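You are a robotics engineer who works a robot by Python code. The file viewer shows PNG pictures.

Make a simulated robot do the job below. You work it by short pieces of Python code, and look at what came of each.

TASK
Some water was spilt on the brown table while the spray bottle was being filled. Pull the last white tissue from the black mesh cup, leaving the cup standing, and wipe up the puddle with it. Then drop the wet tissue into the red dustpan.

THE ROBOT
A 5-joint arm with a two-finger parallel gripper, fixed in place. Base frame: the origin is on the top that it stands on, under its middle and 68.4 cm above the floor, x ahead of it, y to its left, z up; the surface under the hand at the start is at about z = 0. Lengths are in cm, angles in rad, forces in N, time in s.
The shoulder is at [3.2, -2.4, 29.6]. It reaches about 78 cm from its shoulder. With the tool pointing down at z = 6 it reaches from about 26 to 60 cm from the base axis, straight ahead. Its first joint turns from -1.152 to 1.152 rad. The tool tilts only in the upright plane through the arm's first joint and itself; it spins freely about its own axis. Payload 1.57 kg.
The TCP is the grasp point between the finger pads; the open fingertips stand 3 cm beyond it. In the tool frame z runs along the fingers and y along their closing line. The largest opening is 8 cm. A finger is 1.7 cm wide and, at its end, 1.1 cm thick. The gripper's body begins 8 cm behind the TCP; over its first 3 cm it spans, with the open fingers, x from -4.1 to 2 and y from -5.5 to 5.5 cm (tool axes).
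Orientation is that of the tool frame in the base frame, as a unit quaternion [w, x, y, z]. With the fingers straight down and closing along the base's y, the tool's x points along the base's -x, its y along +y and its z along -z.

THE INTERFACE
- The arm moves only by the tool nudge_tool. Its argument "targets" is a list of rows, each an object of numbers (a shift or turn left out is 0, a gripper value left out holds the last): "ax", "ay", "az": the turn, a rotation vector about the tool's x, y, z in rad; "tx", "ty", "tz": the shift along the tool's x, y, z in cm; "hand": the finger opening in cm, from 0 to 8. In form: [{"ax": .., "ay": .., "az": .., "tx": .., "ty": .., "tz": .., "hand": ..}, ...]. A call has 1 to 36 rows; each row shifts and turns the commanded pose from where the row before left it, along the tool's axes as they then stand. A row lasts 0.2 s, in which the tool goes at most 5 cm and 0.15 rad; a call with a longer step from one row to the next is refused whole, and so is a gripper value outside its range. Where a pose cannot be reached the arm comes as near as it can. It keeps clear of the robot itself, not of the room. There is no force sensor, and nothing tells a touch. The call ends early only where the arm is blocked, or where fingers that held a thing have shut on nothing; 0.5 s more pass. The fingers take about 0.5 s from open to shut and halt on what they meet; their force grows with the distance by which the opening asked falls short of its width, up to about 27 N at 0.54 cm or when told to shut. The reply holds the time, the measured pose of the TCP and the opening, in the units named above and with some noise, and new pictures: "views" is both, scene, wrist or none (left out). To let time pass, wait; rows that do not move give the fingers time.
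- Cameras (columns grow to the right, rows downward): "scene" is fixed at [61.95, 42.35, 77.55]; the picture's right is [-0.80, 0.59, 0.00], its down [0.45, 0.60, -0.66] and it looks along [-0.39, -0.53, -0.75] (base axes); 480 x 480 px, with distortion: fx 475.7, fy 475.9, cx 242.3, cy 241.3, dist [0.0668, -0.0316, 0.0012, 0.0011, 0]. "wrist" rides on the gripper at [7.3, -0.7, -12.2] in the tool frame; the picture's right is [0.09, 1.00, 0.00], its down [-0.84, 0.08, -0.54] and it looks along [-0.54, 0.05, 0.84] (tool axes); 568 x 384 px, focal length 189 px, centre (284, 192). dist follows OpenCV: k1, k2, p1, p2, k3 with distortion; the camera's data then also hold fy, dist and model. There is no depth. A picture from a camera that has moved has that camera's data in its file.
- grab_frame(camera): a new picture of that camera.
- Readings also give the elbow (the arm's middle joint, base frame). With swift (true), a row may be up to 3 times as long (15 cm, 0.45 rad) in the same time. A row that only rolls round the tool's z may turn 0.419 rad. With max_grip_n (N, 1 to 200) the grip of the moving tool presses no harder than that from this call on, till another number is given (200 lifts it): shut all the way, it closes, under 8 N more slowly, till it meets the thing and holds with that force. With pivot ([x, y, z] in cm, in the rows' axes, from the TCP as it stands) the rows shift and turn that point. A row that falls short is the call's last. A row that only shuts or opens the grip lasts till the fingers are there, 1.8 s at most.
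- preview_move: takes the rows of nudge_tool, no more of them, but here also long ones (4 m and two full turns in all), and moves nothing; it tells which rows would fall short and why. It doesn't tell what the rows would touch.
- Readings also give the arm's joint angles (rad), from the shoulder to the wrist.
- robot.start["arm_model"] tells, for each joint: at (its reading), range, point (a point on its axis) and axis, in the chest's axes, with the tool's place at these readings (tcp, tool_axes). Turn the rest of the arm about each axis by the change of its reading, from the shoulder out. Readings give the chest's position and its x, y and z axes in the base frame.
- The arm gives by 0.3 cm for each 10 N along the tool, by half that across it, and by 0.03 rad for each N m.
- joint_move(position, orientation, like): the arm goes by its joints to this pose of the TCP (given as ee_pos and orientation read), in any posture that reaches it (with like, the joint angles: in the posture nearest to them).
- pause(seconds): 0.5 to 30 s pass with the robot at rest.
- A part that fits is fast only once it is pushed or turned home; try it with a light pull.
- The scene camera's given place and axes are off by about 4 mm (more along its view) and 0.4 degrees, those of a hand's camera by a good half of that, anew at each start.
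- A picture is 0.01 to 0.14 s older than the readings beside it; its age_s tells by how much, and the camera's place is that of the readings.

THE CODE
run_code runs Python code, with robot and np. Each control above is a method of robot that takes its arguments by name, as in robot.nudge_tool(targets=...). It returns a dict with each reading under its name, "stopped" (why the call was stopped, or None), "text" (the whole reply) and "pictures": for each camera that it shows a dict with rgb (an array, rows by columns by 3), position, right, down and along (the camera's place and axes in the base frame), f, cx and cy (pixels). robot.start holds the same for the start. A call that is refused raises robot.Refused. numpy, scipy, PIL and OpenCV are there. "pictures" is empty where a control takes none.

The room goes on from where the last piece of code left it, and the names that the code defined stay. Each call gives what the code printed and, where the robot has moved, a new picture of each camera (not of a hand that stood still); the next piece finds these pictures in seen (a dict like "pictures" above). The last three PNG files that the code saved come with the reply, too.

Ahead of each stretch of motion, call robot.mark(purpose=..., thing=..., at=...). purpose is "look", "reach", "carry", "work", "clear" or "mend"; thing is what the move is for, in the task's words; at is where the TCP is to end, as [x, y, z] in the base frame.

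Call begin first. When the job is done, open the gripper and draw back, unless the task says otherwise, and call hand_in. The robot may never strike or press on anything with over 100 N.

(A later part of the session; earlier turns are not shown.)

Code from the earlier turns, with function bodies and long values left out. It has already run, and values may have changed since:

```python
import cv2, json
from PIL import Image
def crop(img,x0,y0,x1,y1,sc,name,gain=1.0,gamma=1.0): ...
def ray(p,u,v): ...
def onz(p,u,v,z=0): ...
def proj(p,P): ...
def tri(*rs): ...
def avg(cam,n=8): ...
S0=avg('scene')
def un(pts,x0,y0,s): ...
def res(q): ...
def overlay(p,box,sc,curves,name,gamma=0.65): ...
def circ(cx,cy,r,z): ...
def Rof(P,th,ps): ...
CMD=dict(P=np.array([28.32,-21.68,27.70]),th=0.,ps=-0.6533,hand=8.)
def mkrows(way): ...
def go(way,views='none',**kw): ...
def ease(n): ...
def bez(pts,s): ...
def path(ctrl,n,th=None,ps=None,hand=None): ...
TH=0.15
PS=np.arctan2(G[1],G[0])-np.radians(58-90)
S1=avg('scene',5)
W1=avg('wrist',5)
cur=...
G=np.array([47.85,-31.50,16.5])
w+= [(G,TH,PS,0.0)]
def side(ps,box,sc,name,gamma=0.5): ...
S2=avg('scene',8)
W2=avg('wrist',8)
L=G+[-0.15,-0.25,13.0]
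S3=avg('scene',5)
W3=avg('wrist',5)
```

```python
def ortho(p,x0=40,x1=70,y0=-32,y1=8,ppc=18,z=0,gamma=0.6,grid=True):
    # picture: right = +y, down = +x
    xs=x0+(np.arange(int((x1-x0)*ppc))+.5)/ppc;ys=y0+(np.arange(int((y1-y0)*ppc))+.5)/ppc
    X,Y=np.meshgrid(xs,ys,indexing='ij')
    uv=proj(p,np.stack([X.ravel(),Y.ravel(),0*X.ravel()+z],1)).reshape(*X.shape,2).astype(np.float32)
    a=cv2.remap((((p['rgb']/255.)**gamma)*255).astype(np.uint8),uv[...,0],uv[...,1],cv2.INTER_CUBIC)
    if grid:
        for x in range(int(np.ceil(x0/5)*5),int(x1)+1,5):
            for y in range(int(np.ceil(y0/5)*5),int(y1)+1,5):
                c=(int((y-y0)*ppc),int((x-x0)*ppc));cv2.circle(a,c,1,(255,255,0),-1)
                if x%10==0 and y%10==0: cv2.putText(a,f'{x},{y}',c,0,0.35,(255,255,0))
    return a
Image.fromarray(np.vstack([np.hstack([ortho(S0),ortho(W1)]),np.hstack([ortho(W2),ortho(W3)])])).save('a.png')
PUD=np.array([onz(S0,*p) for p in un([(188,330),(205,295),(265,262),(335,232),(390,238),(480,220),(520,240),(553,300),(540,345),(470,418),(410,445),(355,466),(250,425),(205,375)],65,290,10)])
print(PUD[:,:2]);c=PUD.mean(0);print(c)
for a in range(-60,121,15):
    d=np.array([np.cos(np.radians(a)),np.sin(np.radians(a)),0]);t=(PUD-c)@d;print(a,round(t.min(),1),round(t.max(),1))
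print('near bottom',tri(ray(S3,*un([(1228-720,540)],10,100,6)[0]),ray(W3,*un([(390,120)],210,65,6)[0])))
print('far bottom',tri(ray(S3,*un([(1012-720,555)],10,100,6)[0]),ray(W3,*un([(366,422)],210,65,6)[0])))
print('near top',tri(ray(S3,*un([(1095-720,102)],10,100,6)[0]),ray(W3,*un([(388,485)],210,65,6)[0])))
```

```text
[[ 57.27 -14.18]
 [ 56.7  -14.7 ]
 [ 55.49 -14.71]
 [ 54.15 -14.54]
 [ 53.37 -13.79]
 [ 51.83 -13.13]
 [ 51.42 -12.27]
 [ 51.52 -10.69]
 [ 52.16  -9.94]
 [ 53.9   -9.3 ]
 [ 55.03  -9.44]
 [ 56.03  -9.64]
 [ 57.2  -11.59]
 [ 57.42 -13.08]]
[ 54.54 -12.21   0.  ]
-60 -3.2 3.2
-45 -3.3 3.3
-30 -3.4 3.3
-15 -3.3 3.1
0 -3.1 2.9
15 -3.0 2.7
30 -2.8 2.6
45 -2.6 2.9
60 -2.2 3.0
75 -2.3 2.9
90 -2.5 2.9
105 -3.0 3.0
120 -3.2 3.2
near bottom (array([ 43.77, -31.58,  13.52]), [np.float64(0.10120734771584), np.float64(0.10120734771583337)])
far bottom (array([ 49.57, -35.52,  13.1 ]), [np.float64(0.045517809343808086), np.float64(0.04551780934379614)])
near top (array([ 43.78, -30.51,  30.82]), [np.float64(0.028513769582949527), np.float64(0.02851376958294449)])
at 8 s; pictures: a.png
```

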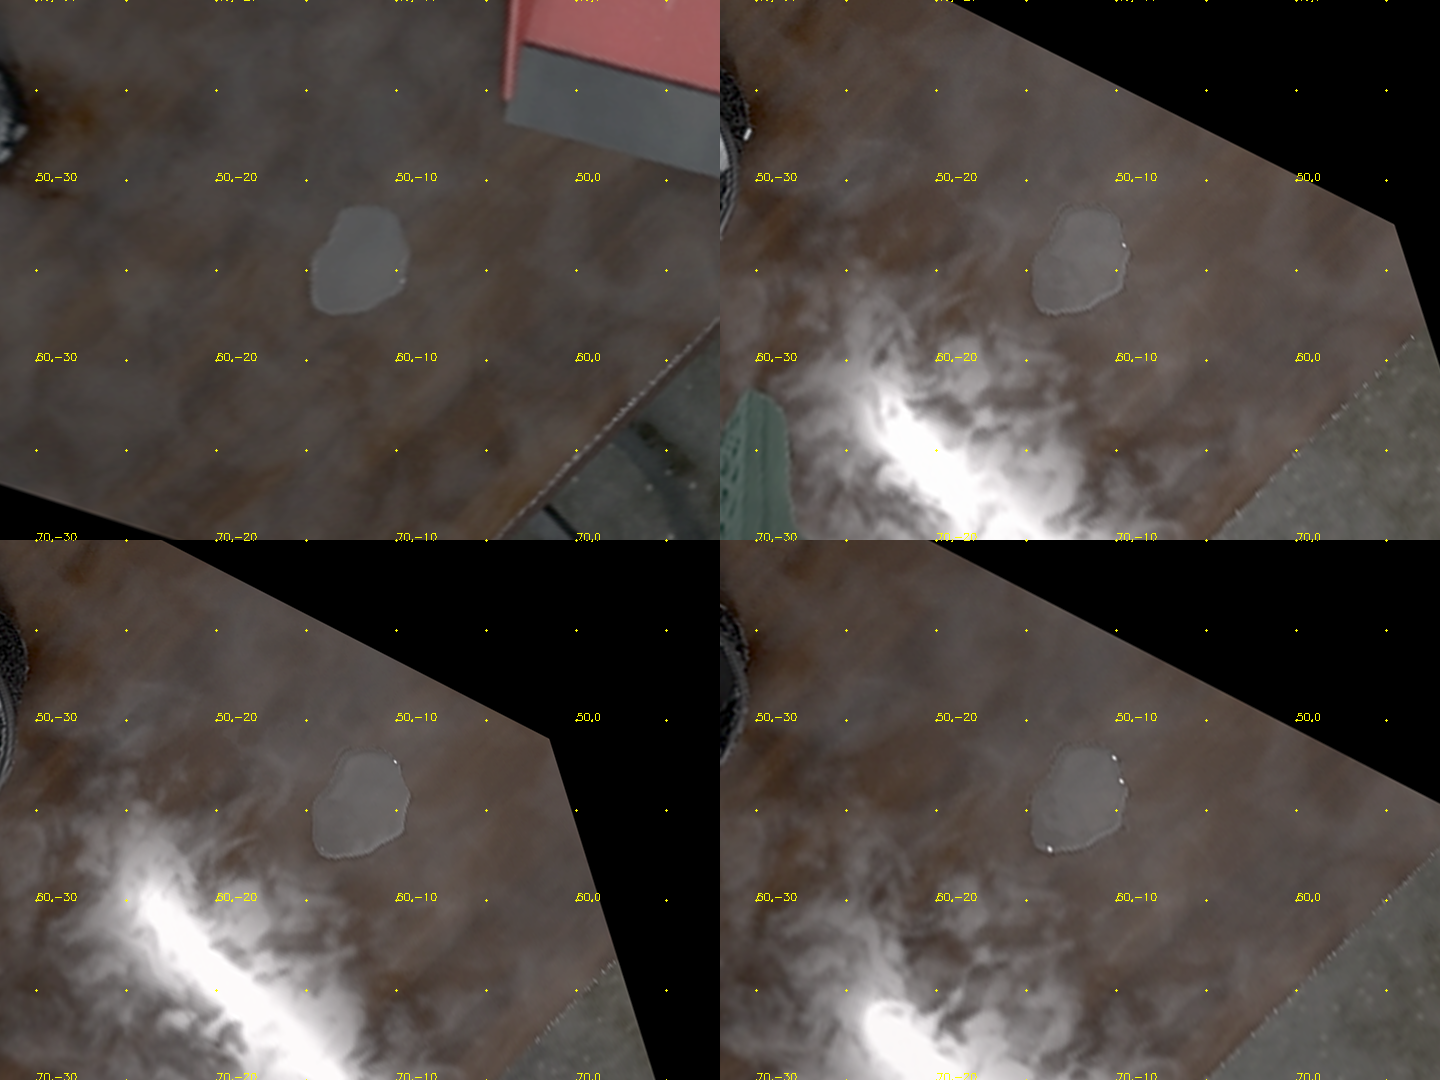

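```python
from scipy.interpolate import CubicSpline, PchipInterpolator
def spline(pts,n,s=None):
    pts=np.array([CMD['P']]+[np.array(p,float) for p in pts])
    d=np.r_[0,np.cumsum(np.linalg.norm(np.diff(pts,axis=0),axis=1))]
    f=PchipInterpolator(d/d[-1],pts)
    s=ease(n) if s is None else s
    return f(s),s
def az(P): return np.arctan2(P[1],P[0])
X=54.42
pts,s=spline([[51.3,-27.8,28.3],[53.9,-25.8,23],[X,-24.3,17],[X,-21.5,13.7],[X,-19.0,10.8]],18)
yaw0=az(CMD['P'])-CMD['ps']
w=[]
for P,t in zip(pts,s):
    k=min(1,t/0.6);k=k*k*(3-2*k)
    w.append((P,TH,az(P)-yaw0*(1-k),None))
for a in w: print(a[0],round(a[2],2))
pv=robot.preview_move(targets=mkrows(w))['text'];print(pv)
if 'every row' in pv:
    robot.mark(purpose='carry',thing='white tissue (to the puddle)',at=[float(t) for t in w[-1][0]])
    rep=go(w)
    S4=avg('scene',5);W4=avg('wrist',5)
    side([S4],(10,190,170,350),6,'a.png')
    side([W4],(170,50,400,220),5,'b.png')
```

```text
[ 47.88 -31.54  29.5 ] -0.02
[ 48.38 -30.95  29.46] -0.01
[ 49.12 -30.09  29.31] -0.01
[ 50.04 -29.06  28.99] -0.03
[ 51.   -28.07  28.49] -0.07
[ 51.97 -27.28  27.63] -0.14
[ 52.97 -26.62  25.92] -0.23
[ 53.73 -26.03  23.8 ] -0.33
[ 54.08 -25.48  21.74] -0.4
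[ 54.3  -25.04  19.56] -0.43
[ 54.41 -24.5   17.53] -0.42
[ 54.42 -23.58  15.88] -0.41
[ 54.42 -22.26  14.51] -0.39
[ 54.42 -21.15  13.29] -0.37
[ 54.42 -20.26  12.26] -0.36
[ 54.42 -19.59  11.48] -0.35
[ 54.42 -19.15  10.98] -0.34
[ 54.42 -19.    10.8 ] -0.34
every row is in reach
t: 11.8
ee_pos: [54.37, -18.98, 10.84]
orientation: [0.07, -0.003, 0.997, -0.024]
opening: 0.2
joint angles: [0.335, 0.937, 0.0, 1.077, 0.0, 0.977, -0.339]
elbow: [24.63, -8.54, 42.75]
joints allow a turn about the tool's z of: [3.316, -2.618]
chest position: [0.05, 0.03, 29.55]
chest axes: [[1.0, 0.0, 0.0], [0.0, 1.0, 0.0], [0.0, 0.0, 1.0]]
stopped None err [-0.05  0.02  0.04] [-0.18  0.13 -0.59]
at 12 s; pictures: scene, wrist, a.png, b.png
```

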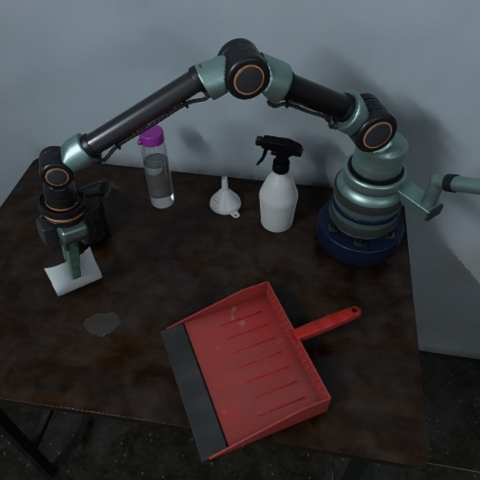

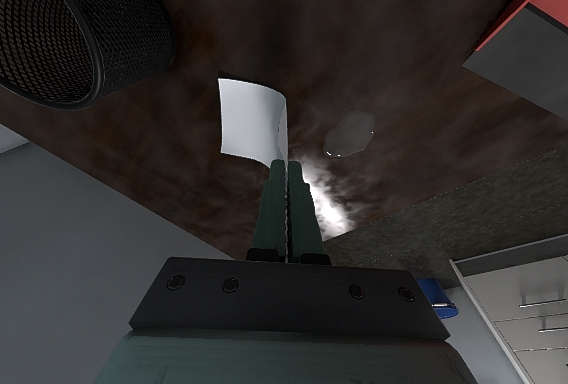

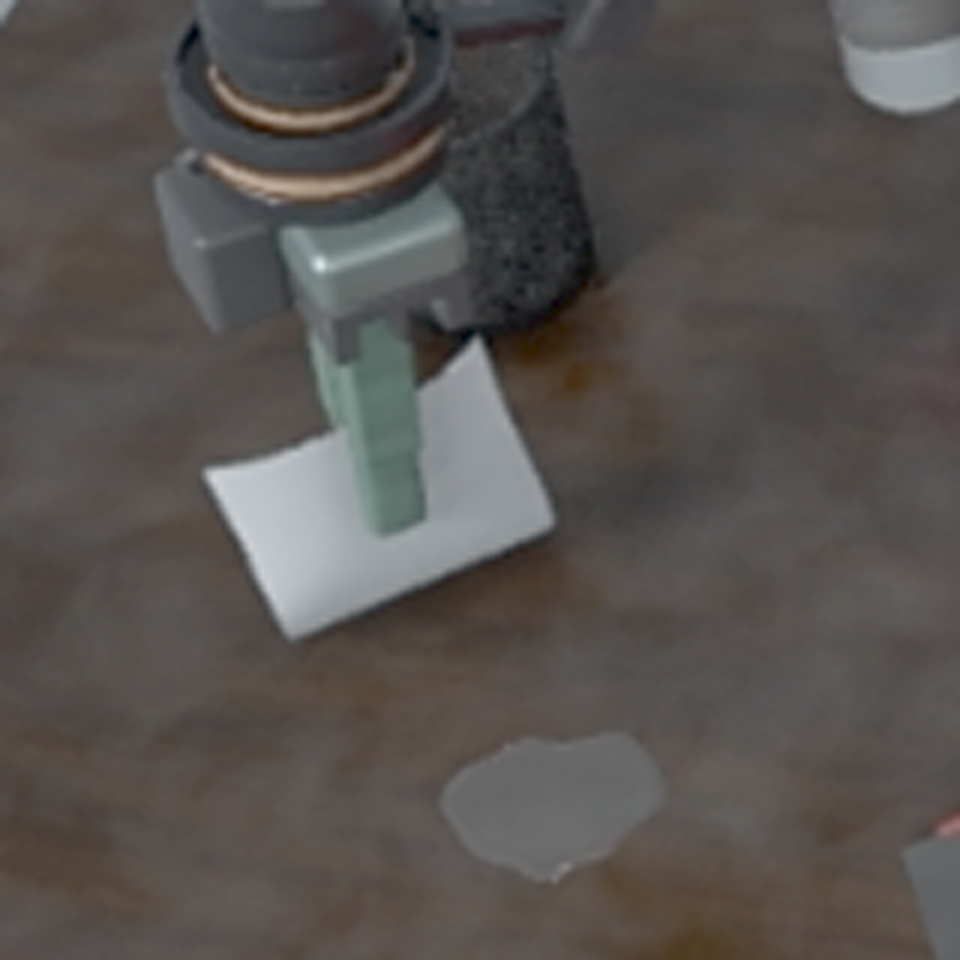

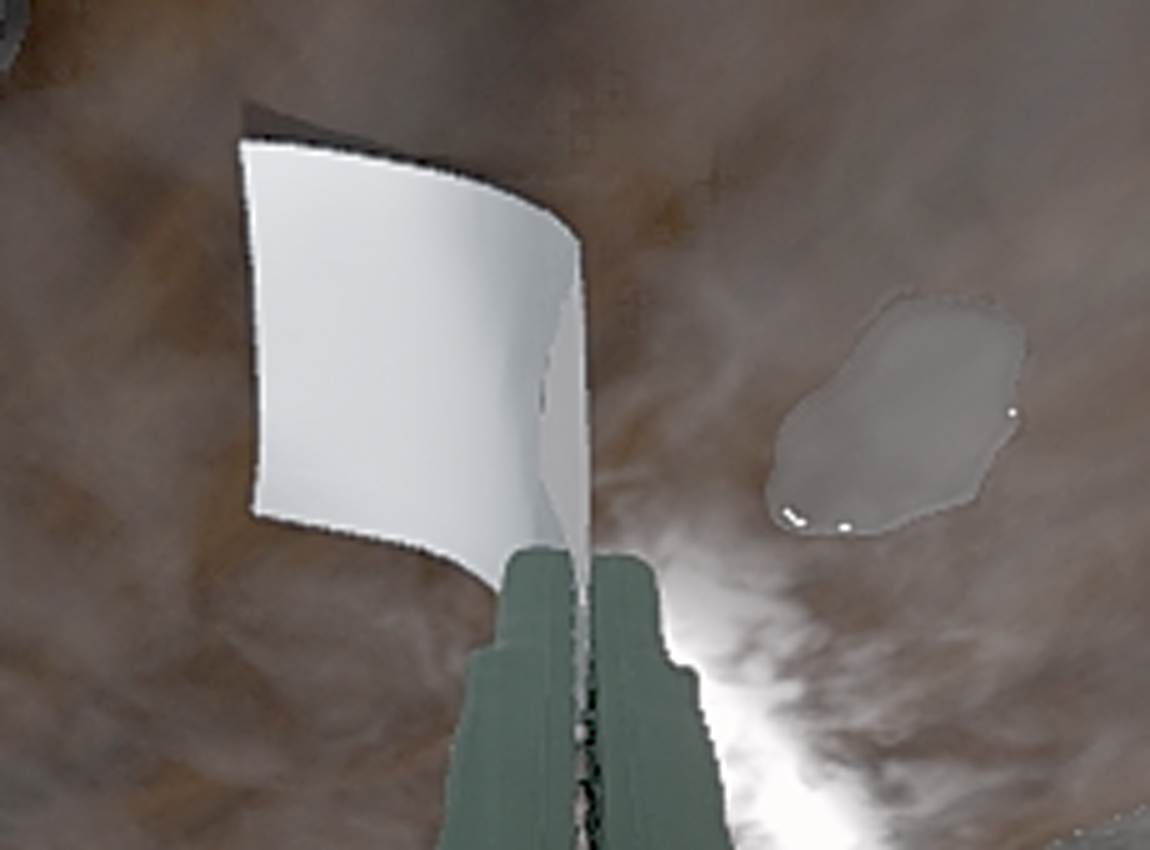

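```python
pts,s=spline([[X,-17.3,7.3],[X,-15.3,4.4]],8)
w=[(P,TH,az(P),None) for P in pts]
robot.mark(purpose='work',thing='puddle (wipe it up with the tissue)',at=[float(t) for t in w[-1][0]])
rep=go(w)
S5=avg('scene',5);W5=avg('wrist',5)
side([S5],(10,200,170,360),6,'a.png')
side([W5],(130,50,400,250),4,'b.png')
Image.fromarray(np.hstack([ortho(S5),ortho(W5)])).save('c.png')
```

```text
t: 13.9
ee_pos: [54.48, -15.34, 4.37]
orientation: [0.071, -0.001, 0.997, -0.02]
opening: 0.2
joint angles: [0.274, 1.019, 0.0, 1.162, 0.0, 0.81, -0.272]
elbow: [26.35, -7.18, 41.13]
joints allow a turn about the tool's z of: [3.142, -2.618]
chest position: [0.05, 0.03, 29.55]
chest axes: [[1.0, 0.0, 0.0], [0.0, 1.0, 0.0], [0.0, 0.0, 1.0]]
stopped None err [ 0.06 -0.04 -0.03] [-0.07  0.22 -0.2 ]
at 14 s; pictures: scene, wrist, a.png, b.png, c.png
```

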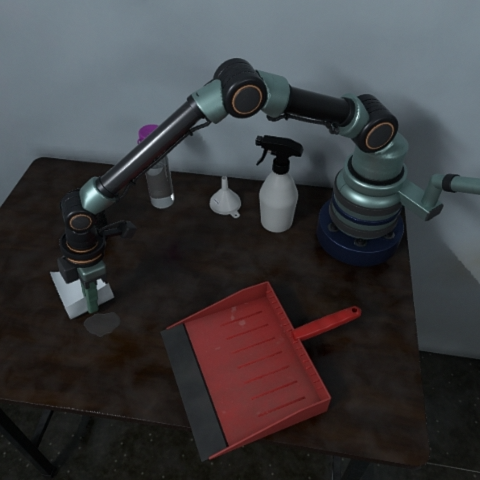

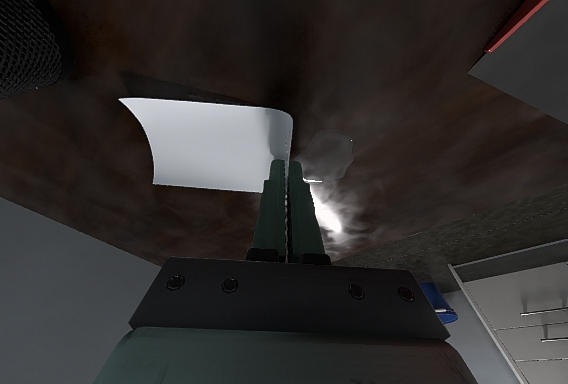

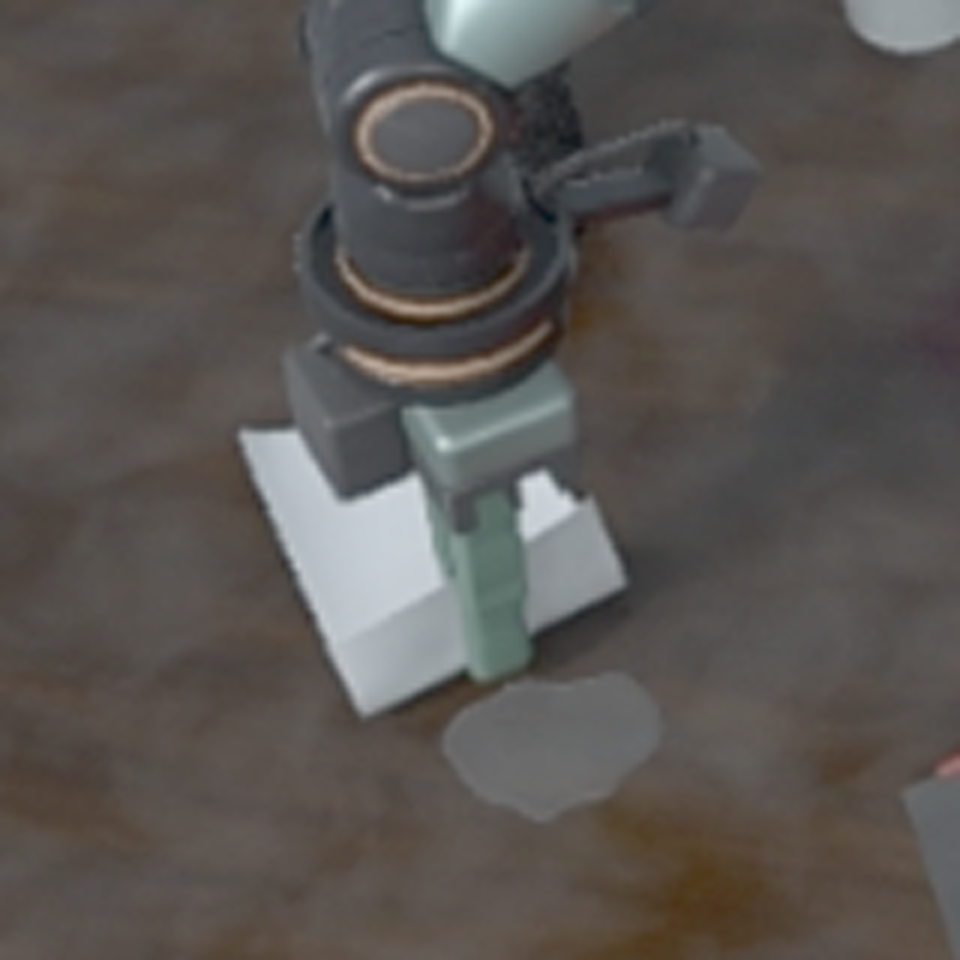

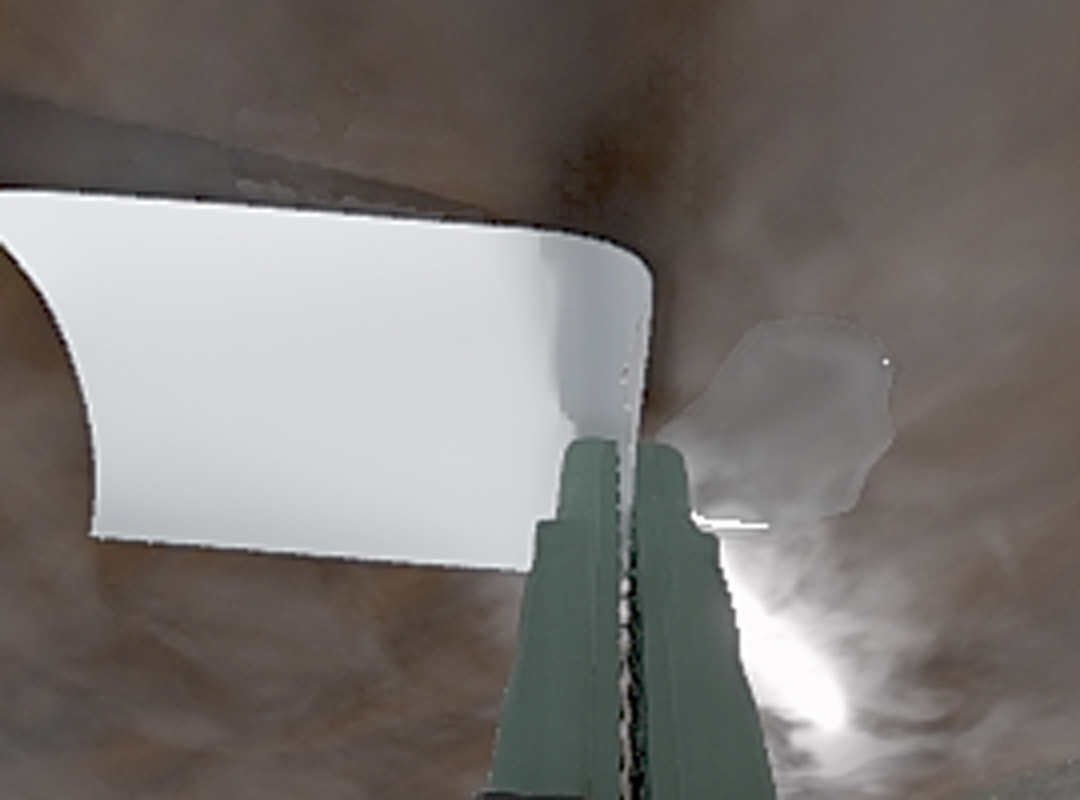

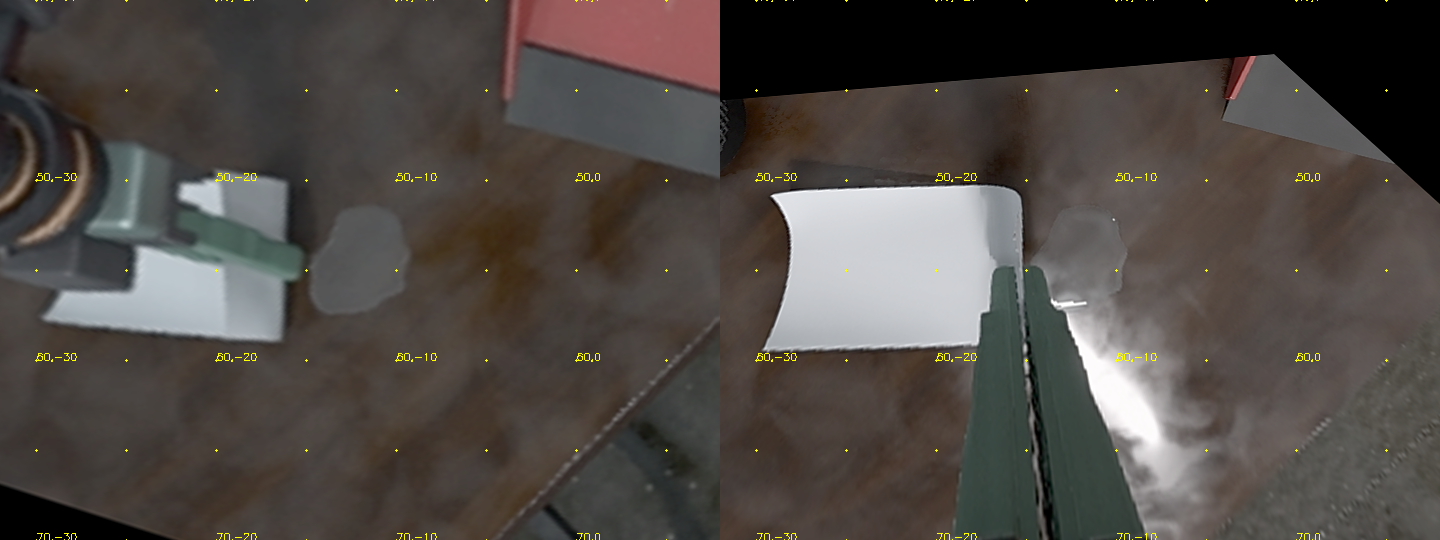

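```python
def trap(n,a=3):
    v=np.minimum(1,np.minimum(np.arange(1,n+1),np.arange(n,0,-1))/(a+1.));return np.cumsum(v)/v.sum()
pts,s=spline([[54.3,-14,3.9],[54.3,-10,3.9],[54.3,-4.5,3.9]],24,trap(24,2))
w=[(P,TH,az(P),None) for P in pts]
robot.mark(purpose='work',thing='puddle (wipe it up with the tissue)',at=[float(t) for t in w[-1][0]])
rep=go(w)
S6=avg('scene',5);W6=avg('wrist',5)
side([S6],(30,230,190,390),6,'a.png',0.7)
side([W6],(90,50,360,250),4,'b.png',0.8)
Image.fromarray(np.hstack([ortho(S6),ortho(W6)])).save('c.png')
```

```text
t: 19.2
ee_pos: [54.24, -4.39, 3.96]
orientation: [0.074, 0.001, 0.997, -0.006]
opening: 0.2
joint angles: [0.082, 0.956, 0.0, 1.302, 0.0, 0.735, -0.079]
elbow: [26.43, -2.61, 42.65]
joints allow a turn about the tool's z of: [2.967, -2.793]
chest position: [0.05, 0.03, 29.55]
chest axes: [[1.0, 0.0, 0.0], [0.0, 1.0, 0.0], [0.0, 0.0, 1.0]]
stopped None err [-0.06  0.11  0.06] [-0.02  0.13  0.2 ]
at 19 s; pictures: scene, wrist, a.png, b.png, c.png
```

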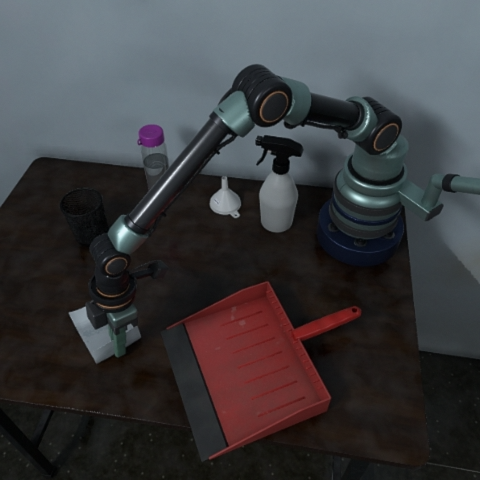

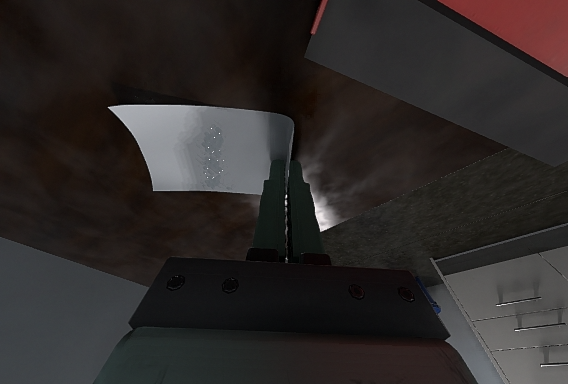

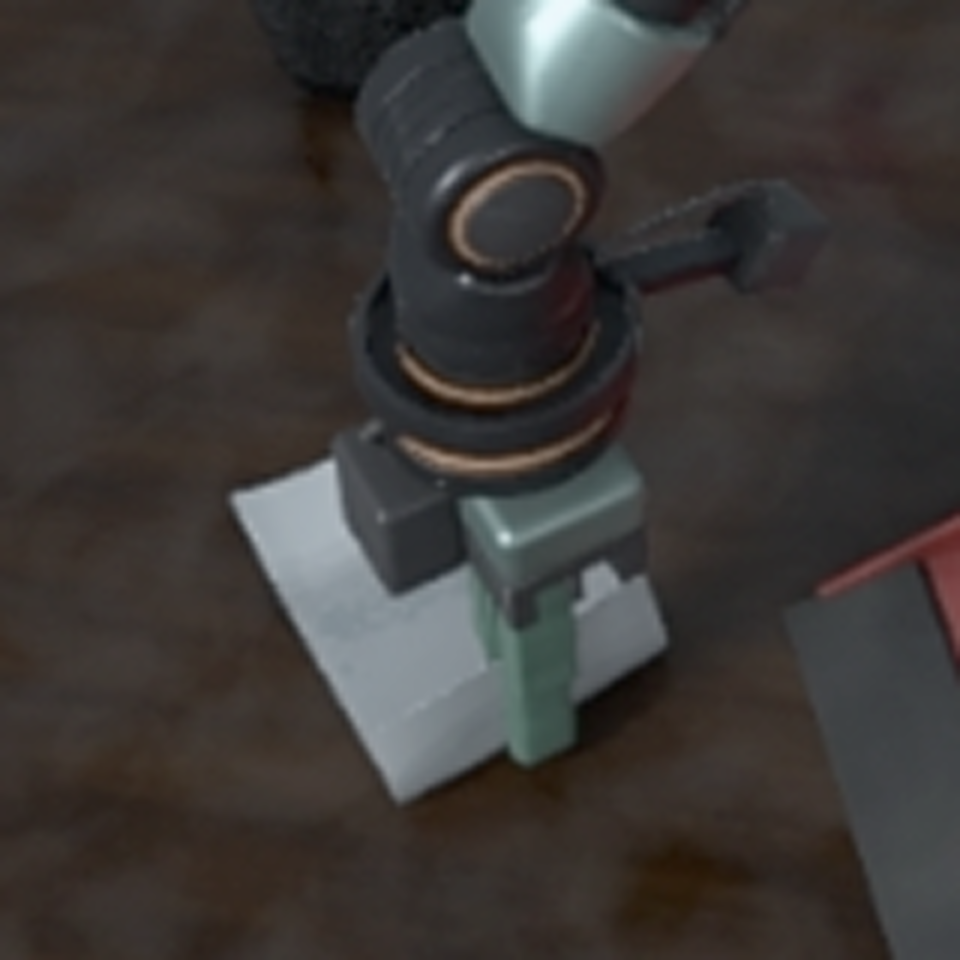

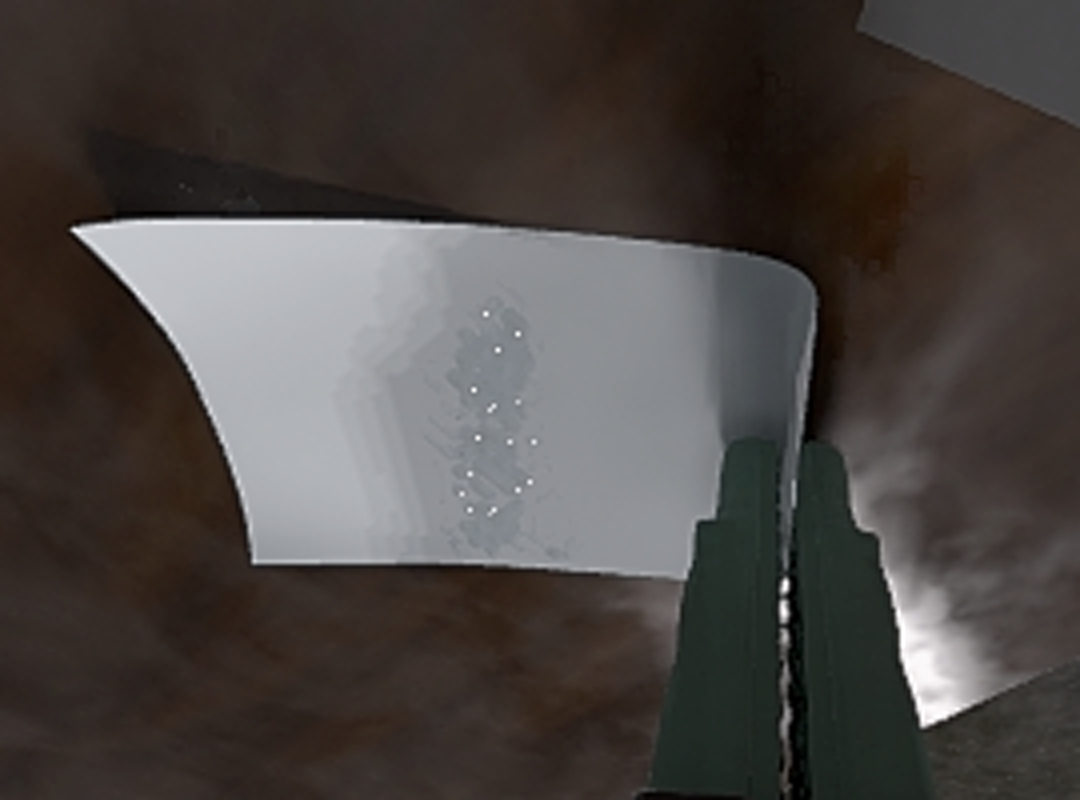

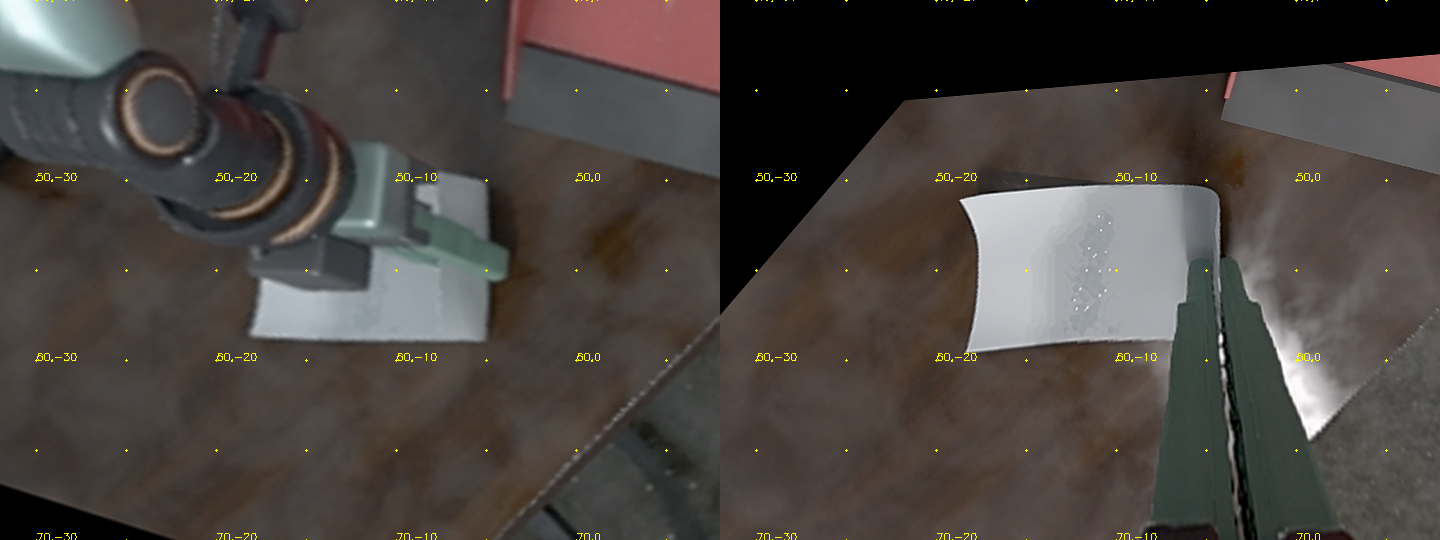

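```python
robot.pause(seconds=3)
W7=avg('wrist',5)
side([W6,W7],(100,90,300,210),4,'b.png',1.0)
```

```text
at 22 s; pictures: scene, wrist, b.png
```

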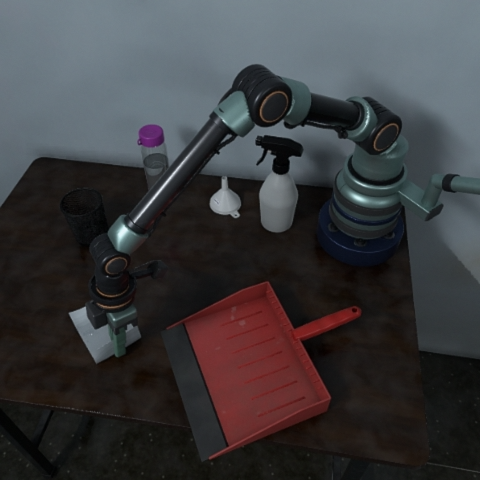

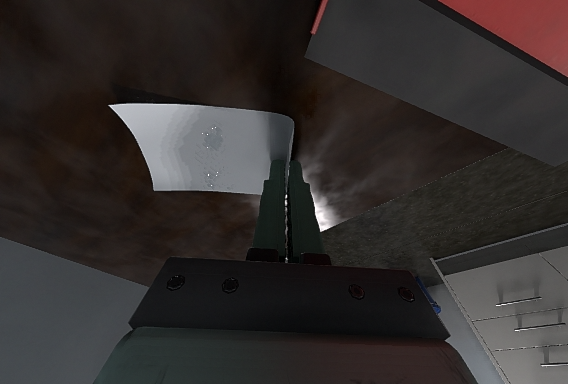

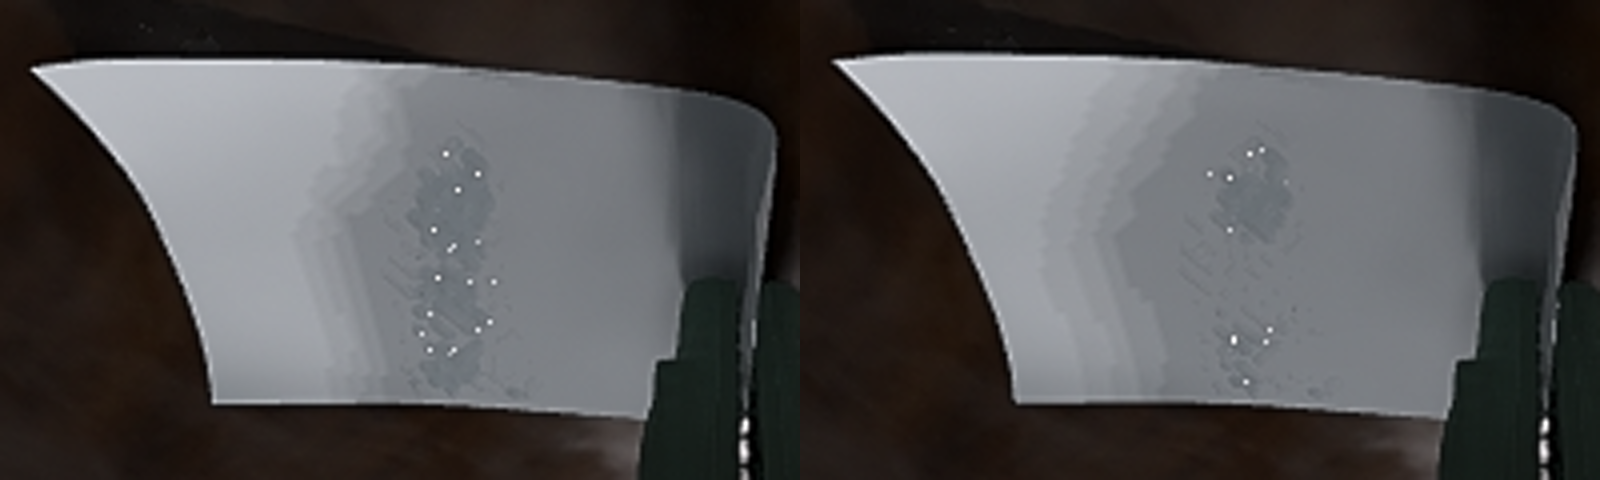

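```python
pts,s=spline([[54.35,-1,3.9],[54.5,2.5,4.0],[54.6,5.5,6.0],[54.6,7.0,9.5]],22,trap(22,2))
w=[(P,TH,az(P),None) for P in pts]
robot.mark(purpose='work',thing='puddle (wipe it up with the tissue)',at=[float(t) for t in w[-1][0]])
rep=go(w)
S8=avg('scene',8);W8=avg('wrist',8)
side([S8],(40,260,220,440),5,'a.png',0.6)
side([W8],(30,30,360,250),4,'b.png',0.6)
Image.fromarray(np.hstack([ortho(S8),ortho(W8)])).save('c.png')
```

```text
t: 27.0
ee_pos: [54.64, 7.11, 9.6]
orientation: [0.073, 0.001, 0.997, 0.01]
opening: 0.2
joint angles: [-0.127, 0.852, 0.0, 1.276, 0.0, 0.867, 0.131]
elbow: [24.72, 2.86, 44.7]
joints allow a turn about the tool's z of: [2.793, -3.142]
chest position: [0.05, 0.03, 29.55]
chest axes: [[1.0, 0.0, 0.0], [0.0, 1.0, 0.0], [0.0, 0.0, 1.0]]
stopped None err [0.04 0.11 0.1 ] [-0.08  0.26  0.21]
at 27 s; pictures: scene, wrist, a.png, b.png, c.png
```

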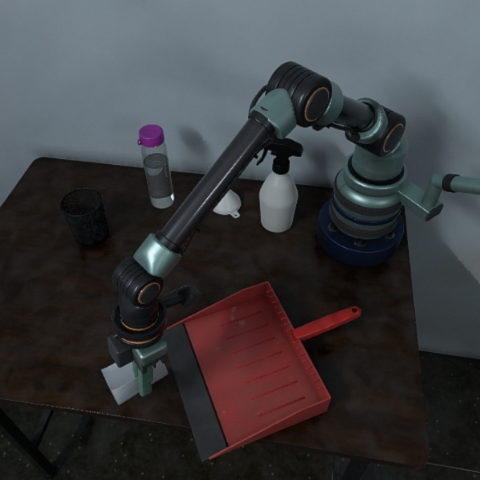

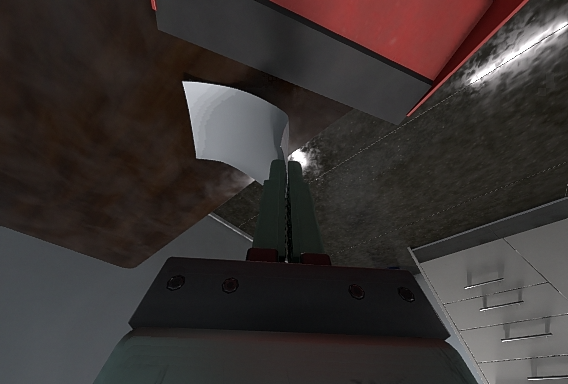

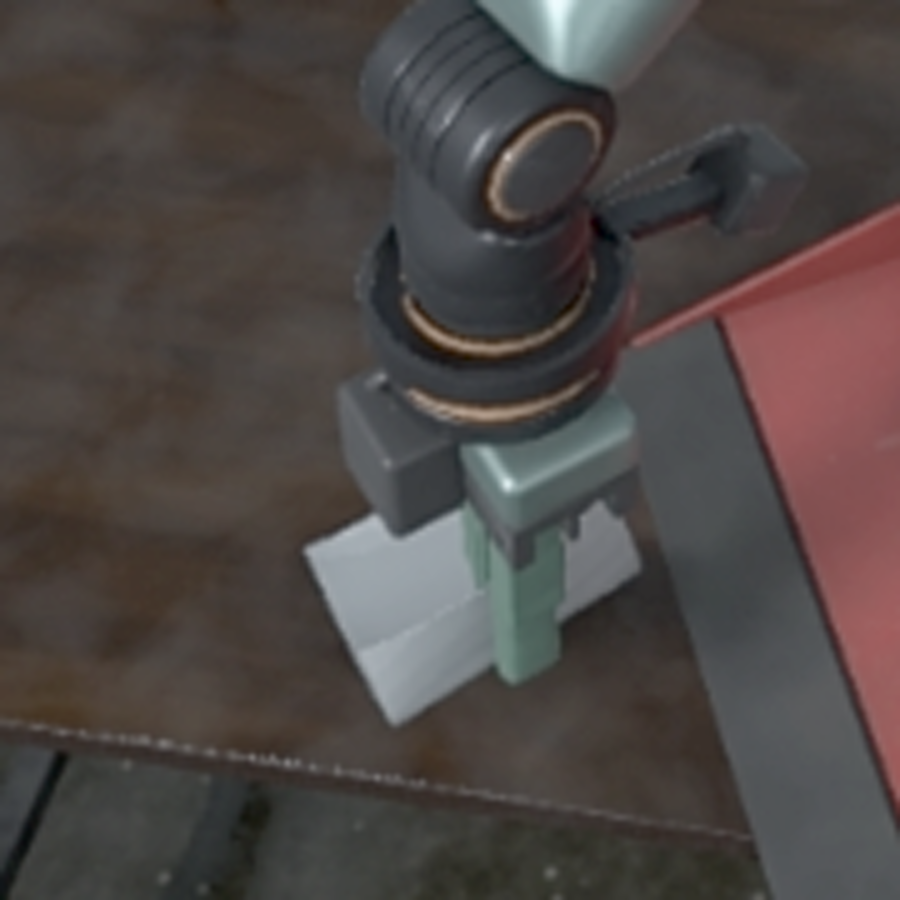

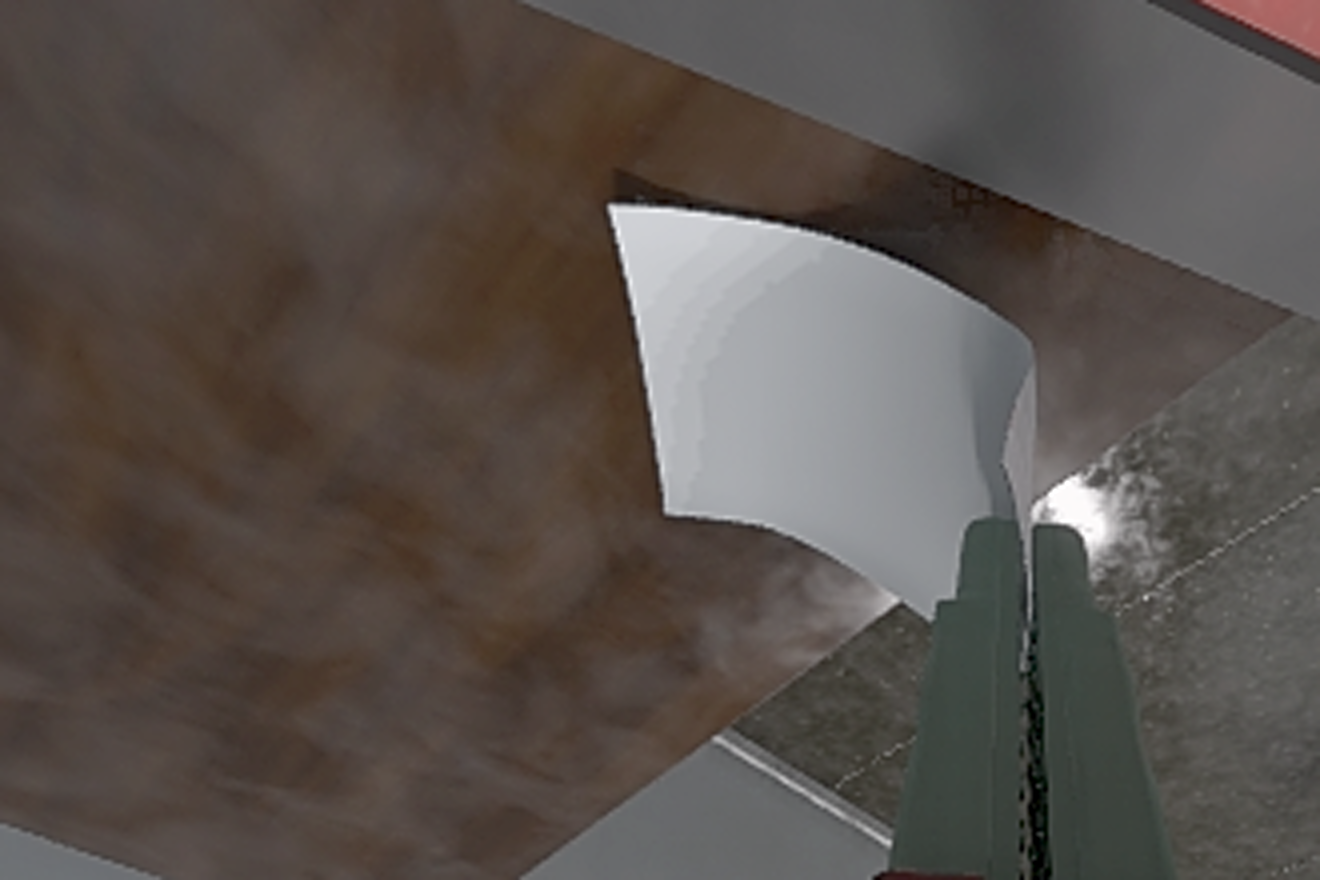

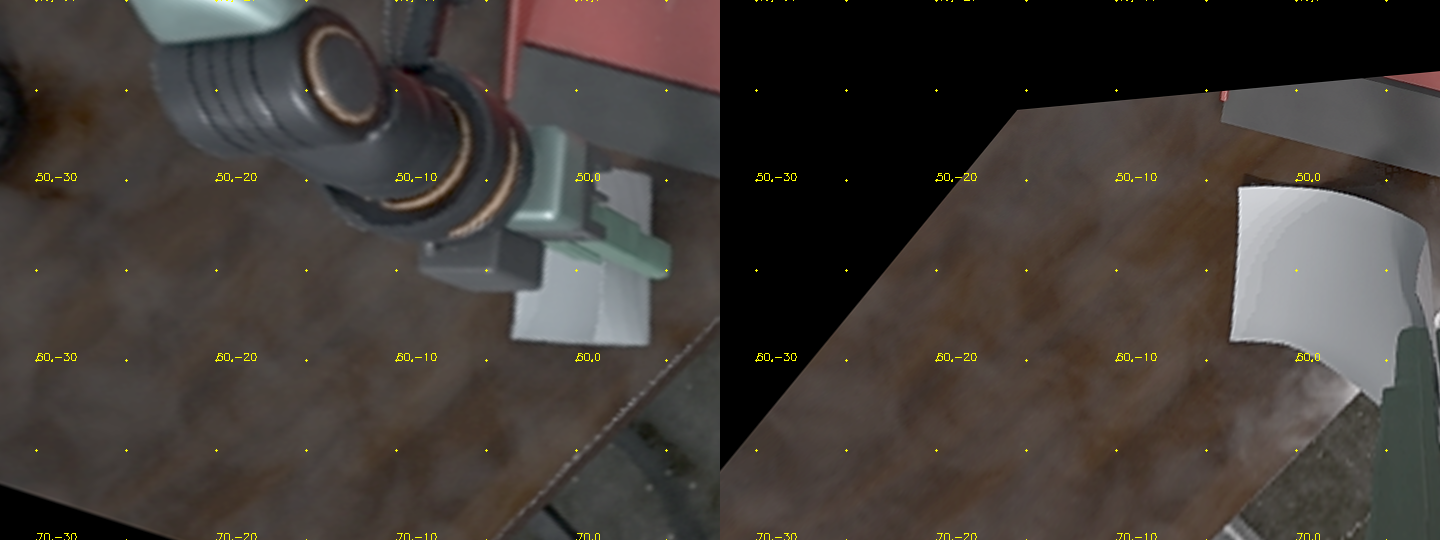

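```python
C=np.array([36.6,11.3,0]);U=np.array([0.252,0.968,0])
pts,s=spline([[54.0,5.6,16],[51,4.6,20.3],[44,4.0,21.3],[37.5,4.2,19.8],C-5.8*U+[0,0,16.8],C-2*U+[0,0,13.2],C+1.4*U+[0,0,10]],24,trap(24,4))
w=[]
for P,t in zip(pts,s):
    k=np.clip((t-0.12)/0.55,0,1);k=k*k*(3-2*k)
    w.append((P,TH,az(P)+0.255*k,None))
pv=robot.preview_move(targets=mkrows(w))['text'];print(pv)
if 'every row' in pv:
    robot.mark(purpose='carry',thing='wet tissue (into the red dustpan)',at=[float(t) for t in w[-1][0]])
    rep=go(w)
    S9=avg('scene',12);W9=avg('wrist',8)
    side([S0,S9],(40,270,180,420),5,'a.png',0.55)
    side([W9],(60,20,480,260),3,'b.png',0.7)
    Image.fromarray(np.hstack([ortho(S9),ortho(W9)])).save('c.png')
```

```text
every row is in reach
t: 32.6
ee_pos: [37.07, 12.73, 9.97]
orientation: [0.066, 0.128, 0.989, 0.033]
opening: 0.2
joint angles: [-0.33, 0.34, 0.0, 2.112, 0.0, 0.543, 0.588]
elbow: [13.86, 4.66, 53.16]
joints allow a turn about the tool's z of: [2.269, -3.491]
chest position: [0.05, 0.03, 29.55]
chest axes: [[1.0, 0.0, 0.0], [0.0, 1.0, 0.0], [0.0, 0.0, 1.0]]
stopped None err [ 0.12  0.07 -0.03] [0.07 0.23 0.25]
at 33 s; pictures: scene, wrist, a.png, b.png, c.png
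```

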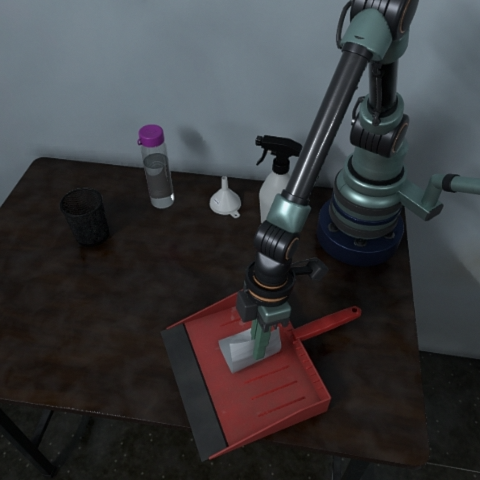

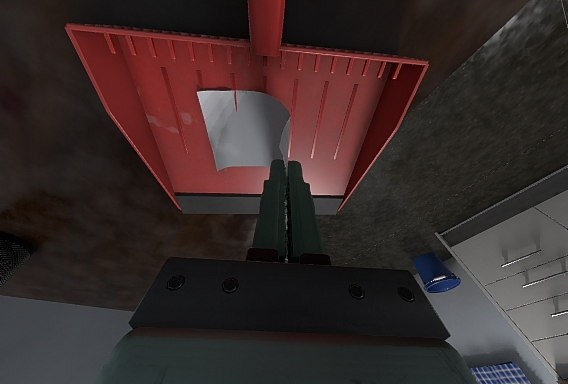

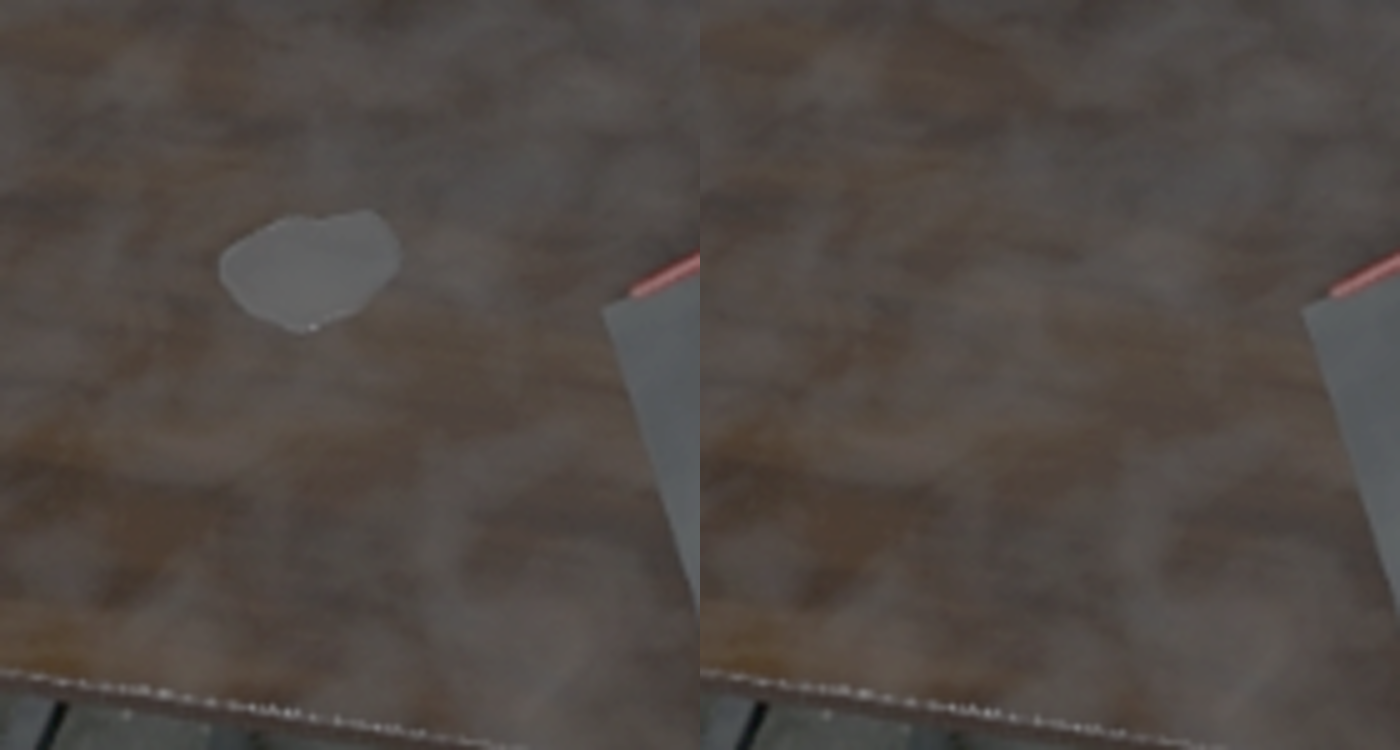

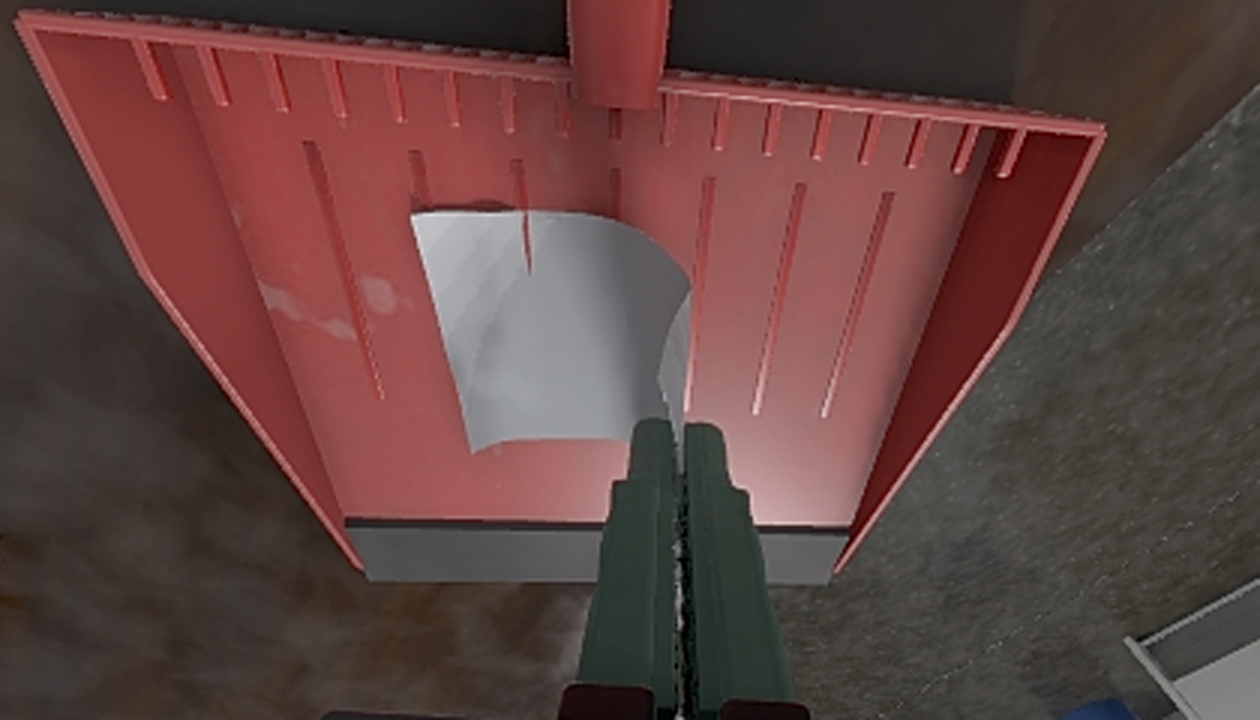

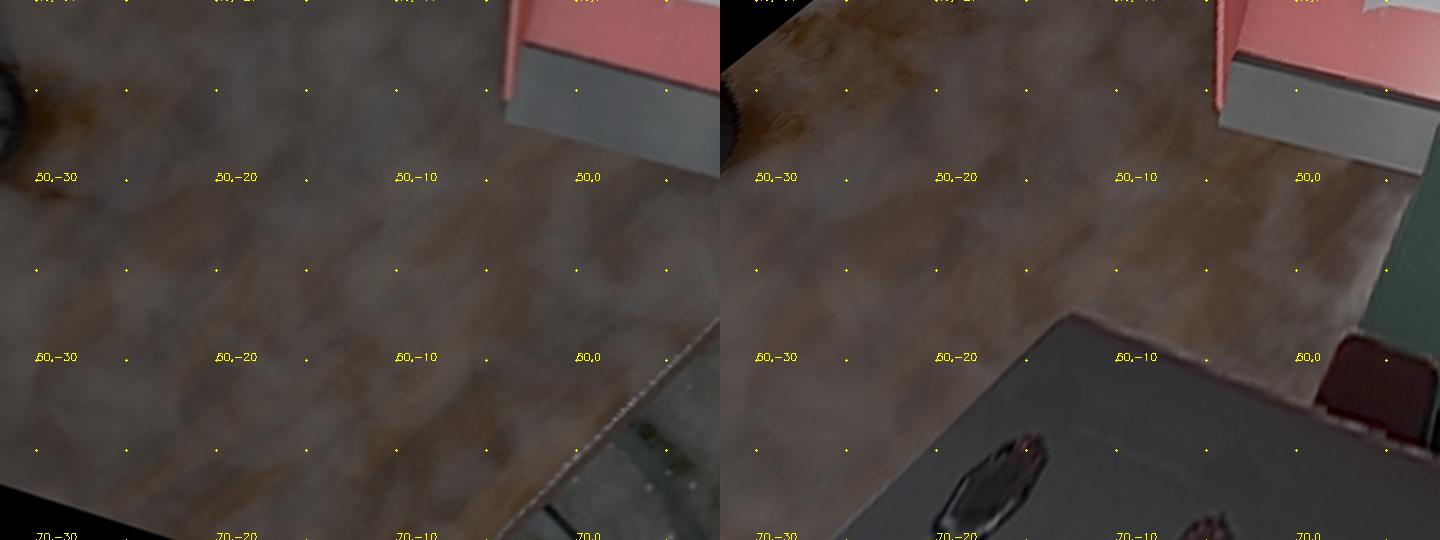

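```python
a=S0['rgb'].astype(float);b=S9['rgb'].astype(float)
g=np.median(b[280:400,10:150].sum(2)/a[280:400,10:150].sum(2))
d=np.clip(128+(b/g-a)*10,0,255).astype(np.uint8)
Image.fromarray(cv2.resize(d[220:470,0:260],None,fx=4,fy=4,interpolation=cv2.INTER_CUBIC)).save('a.png')
```

```text
at 33 s; pictures: a.png
```

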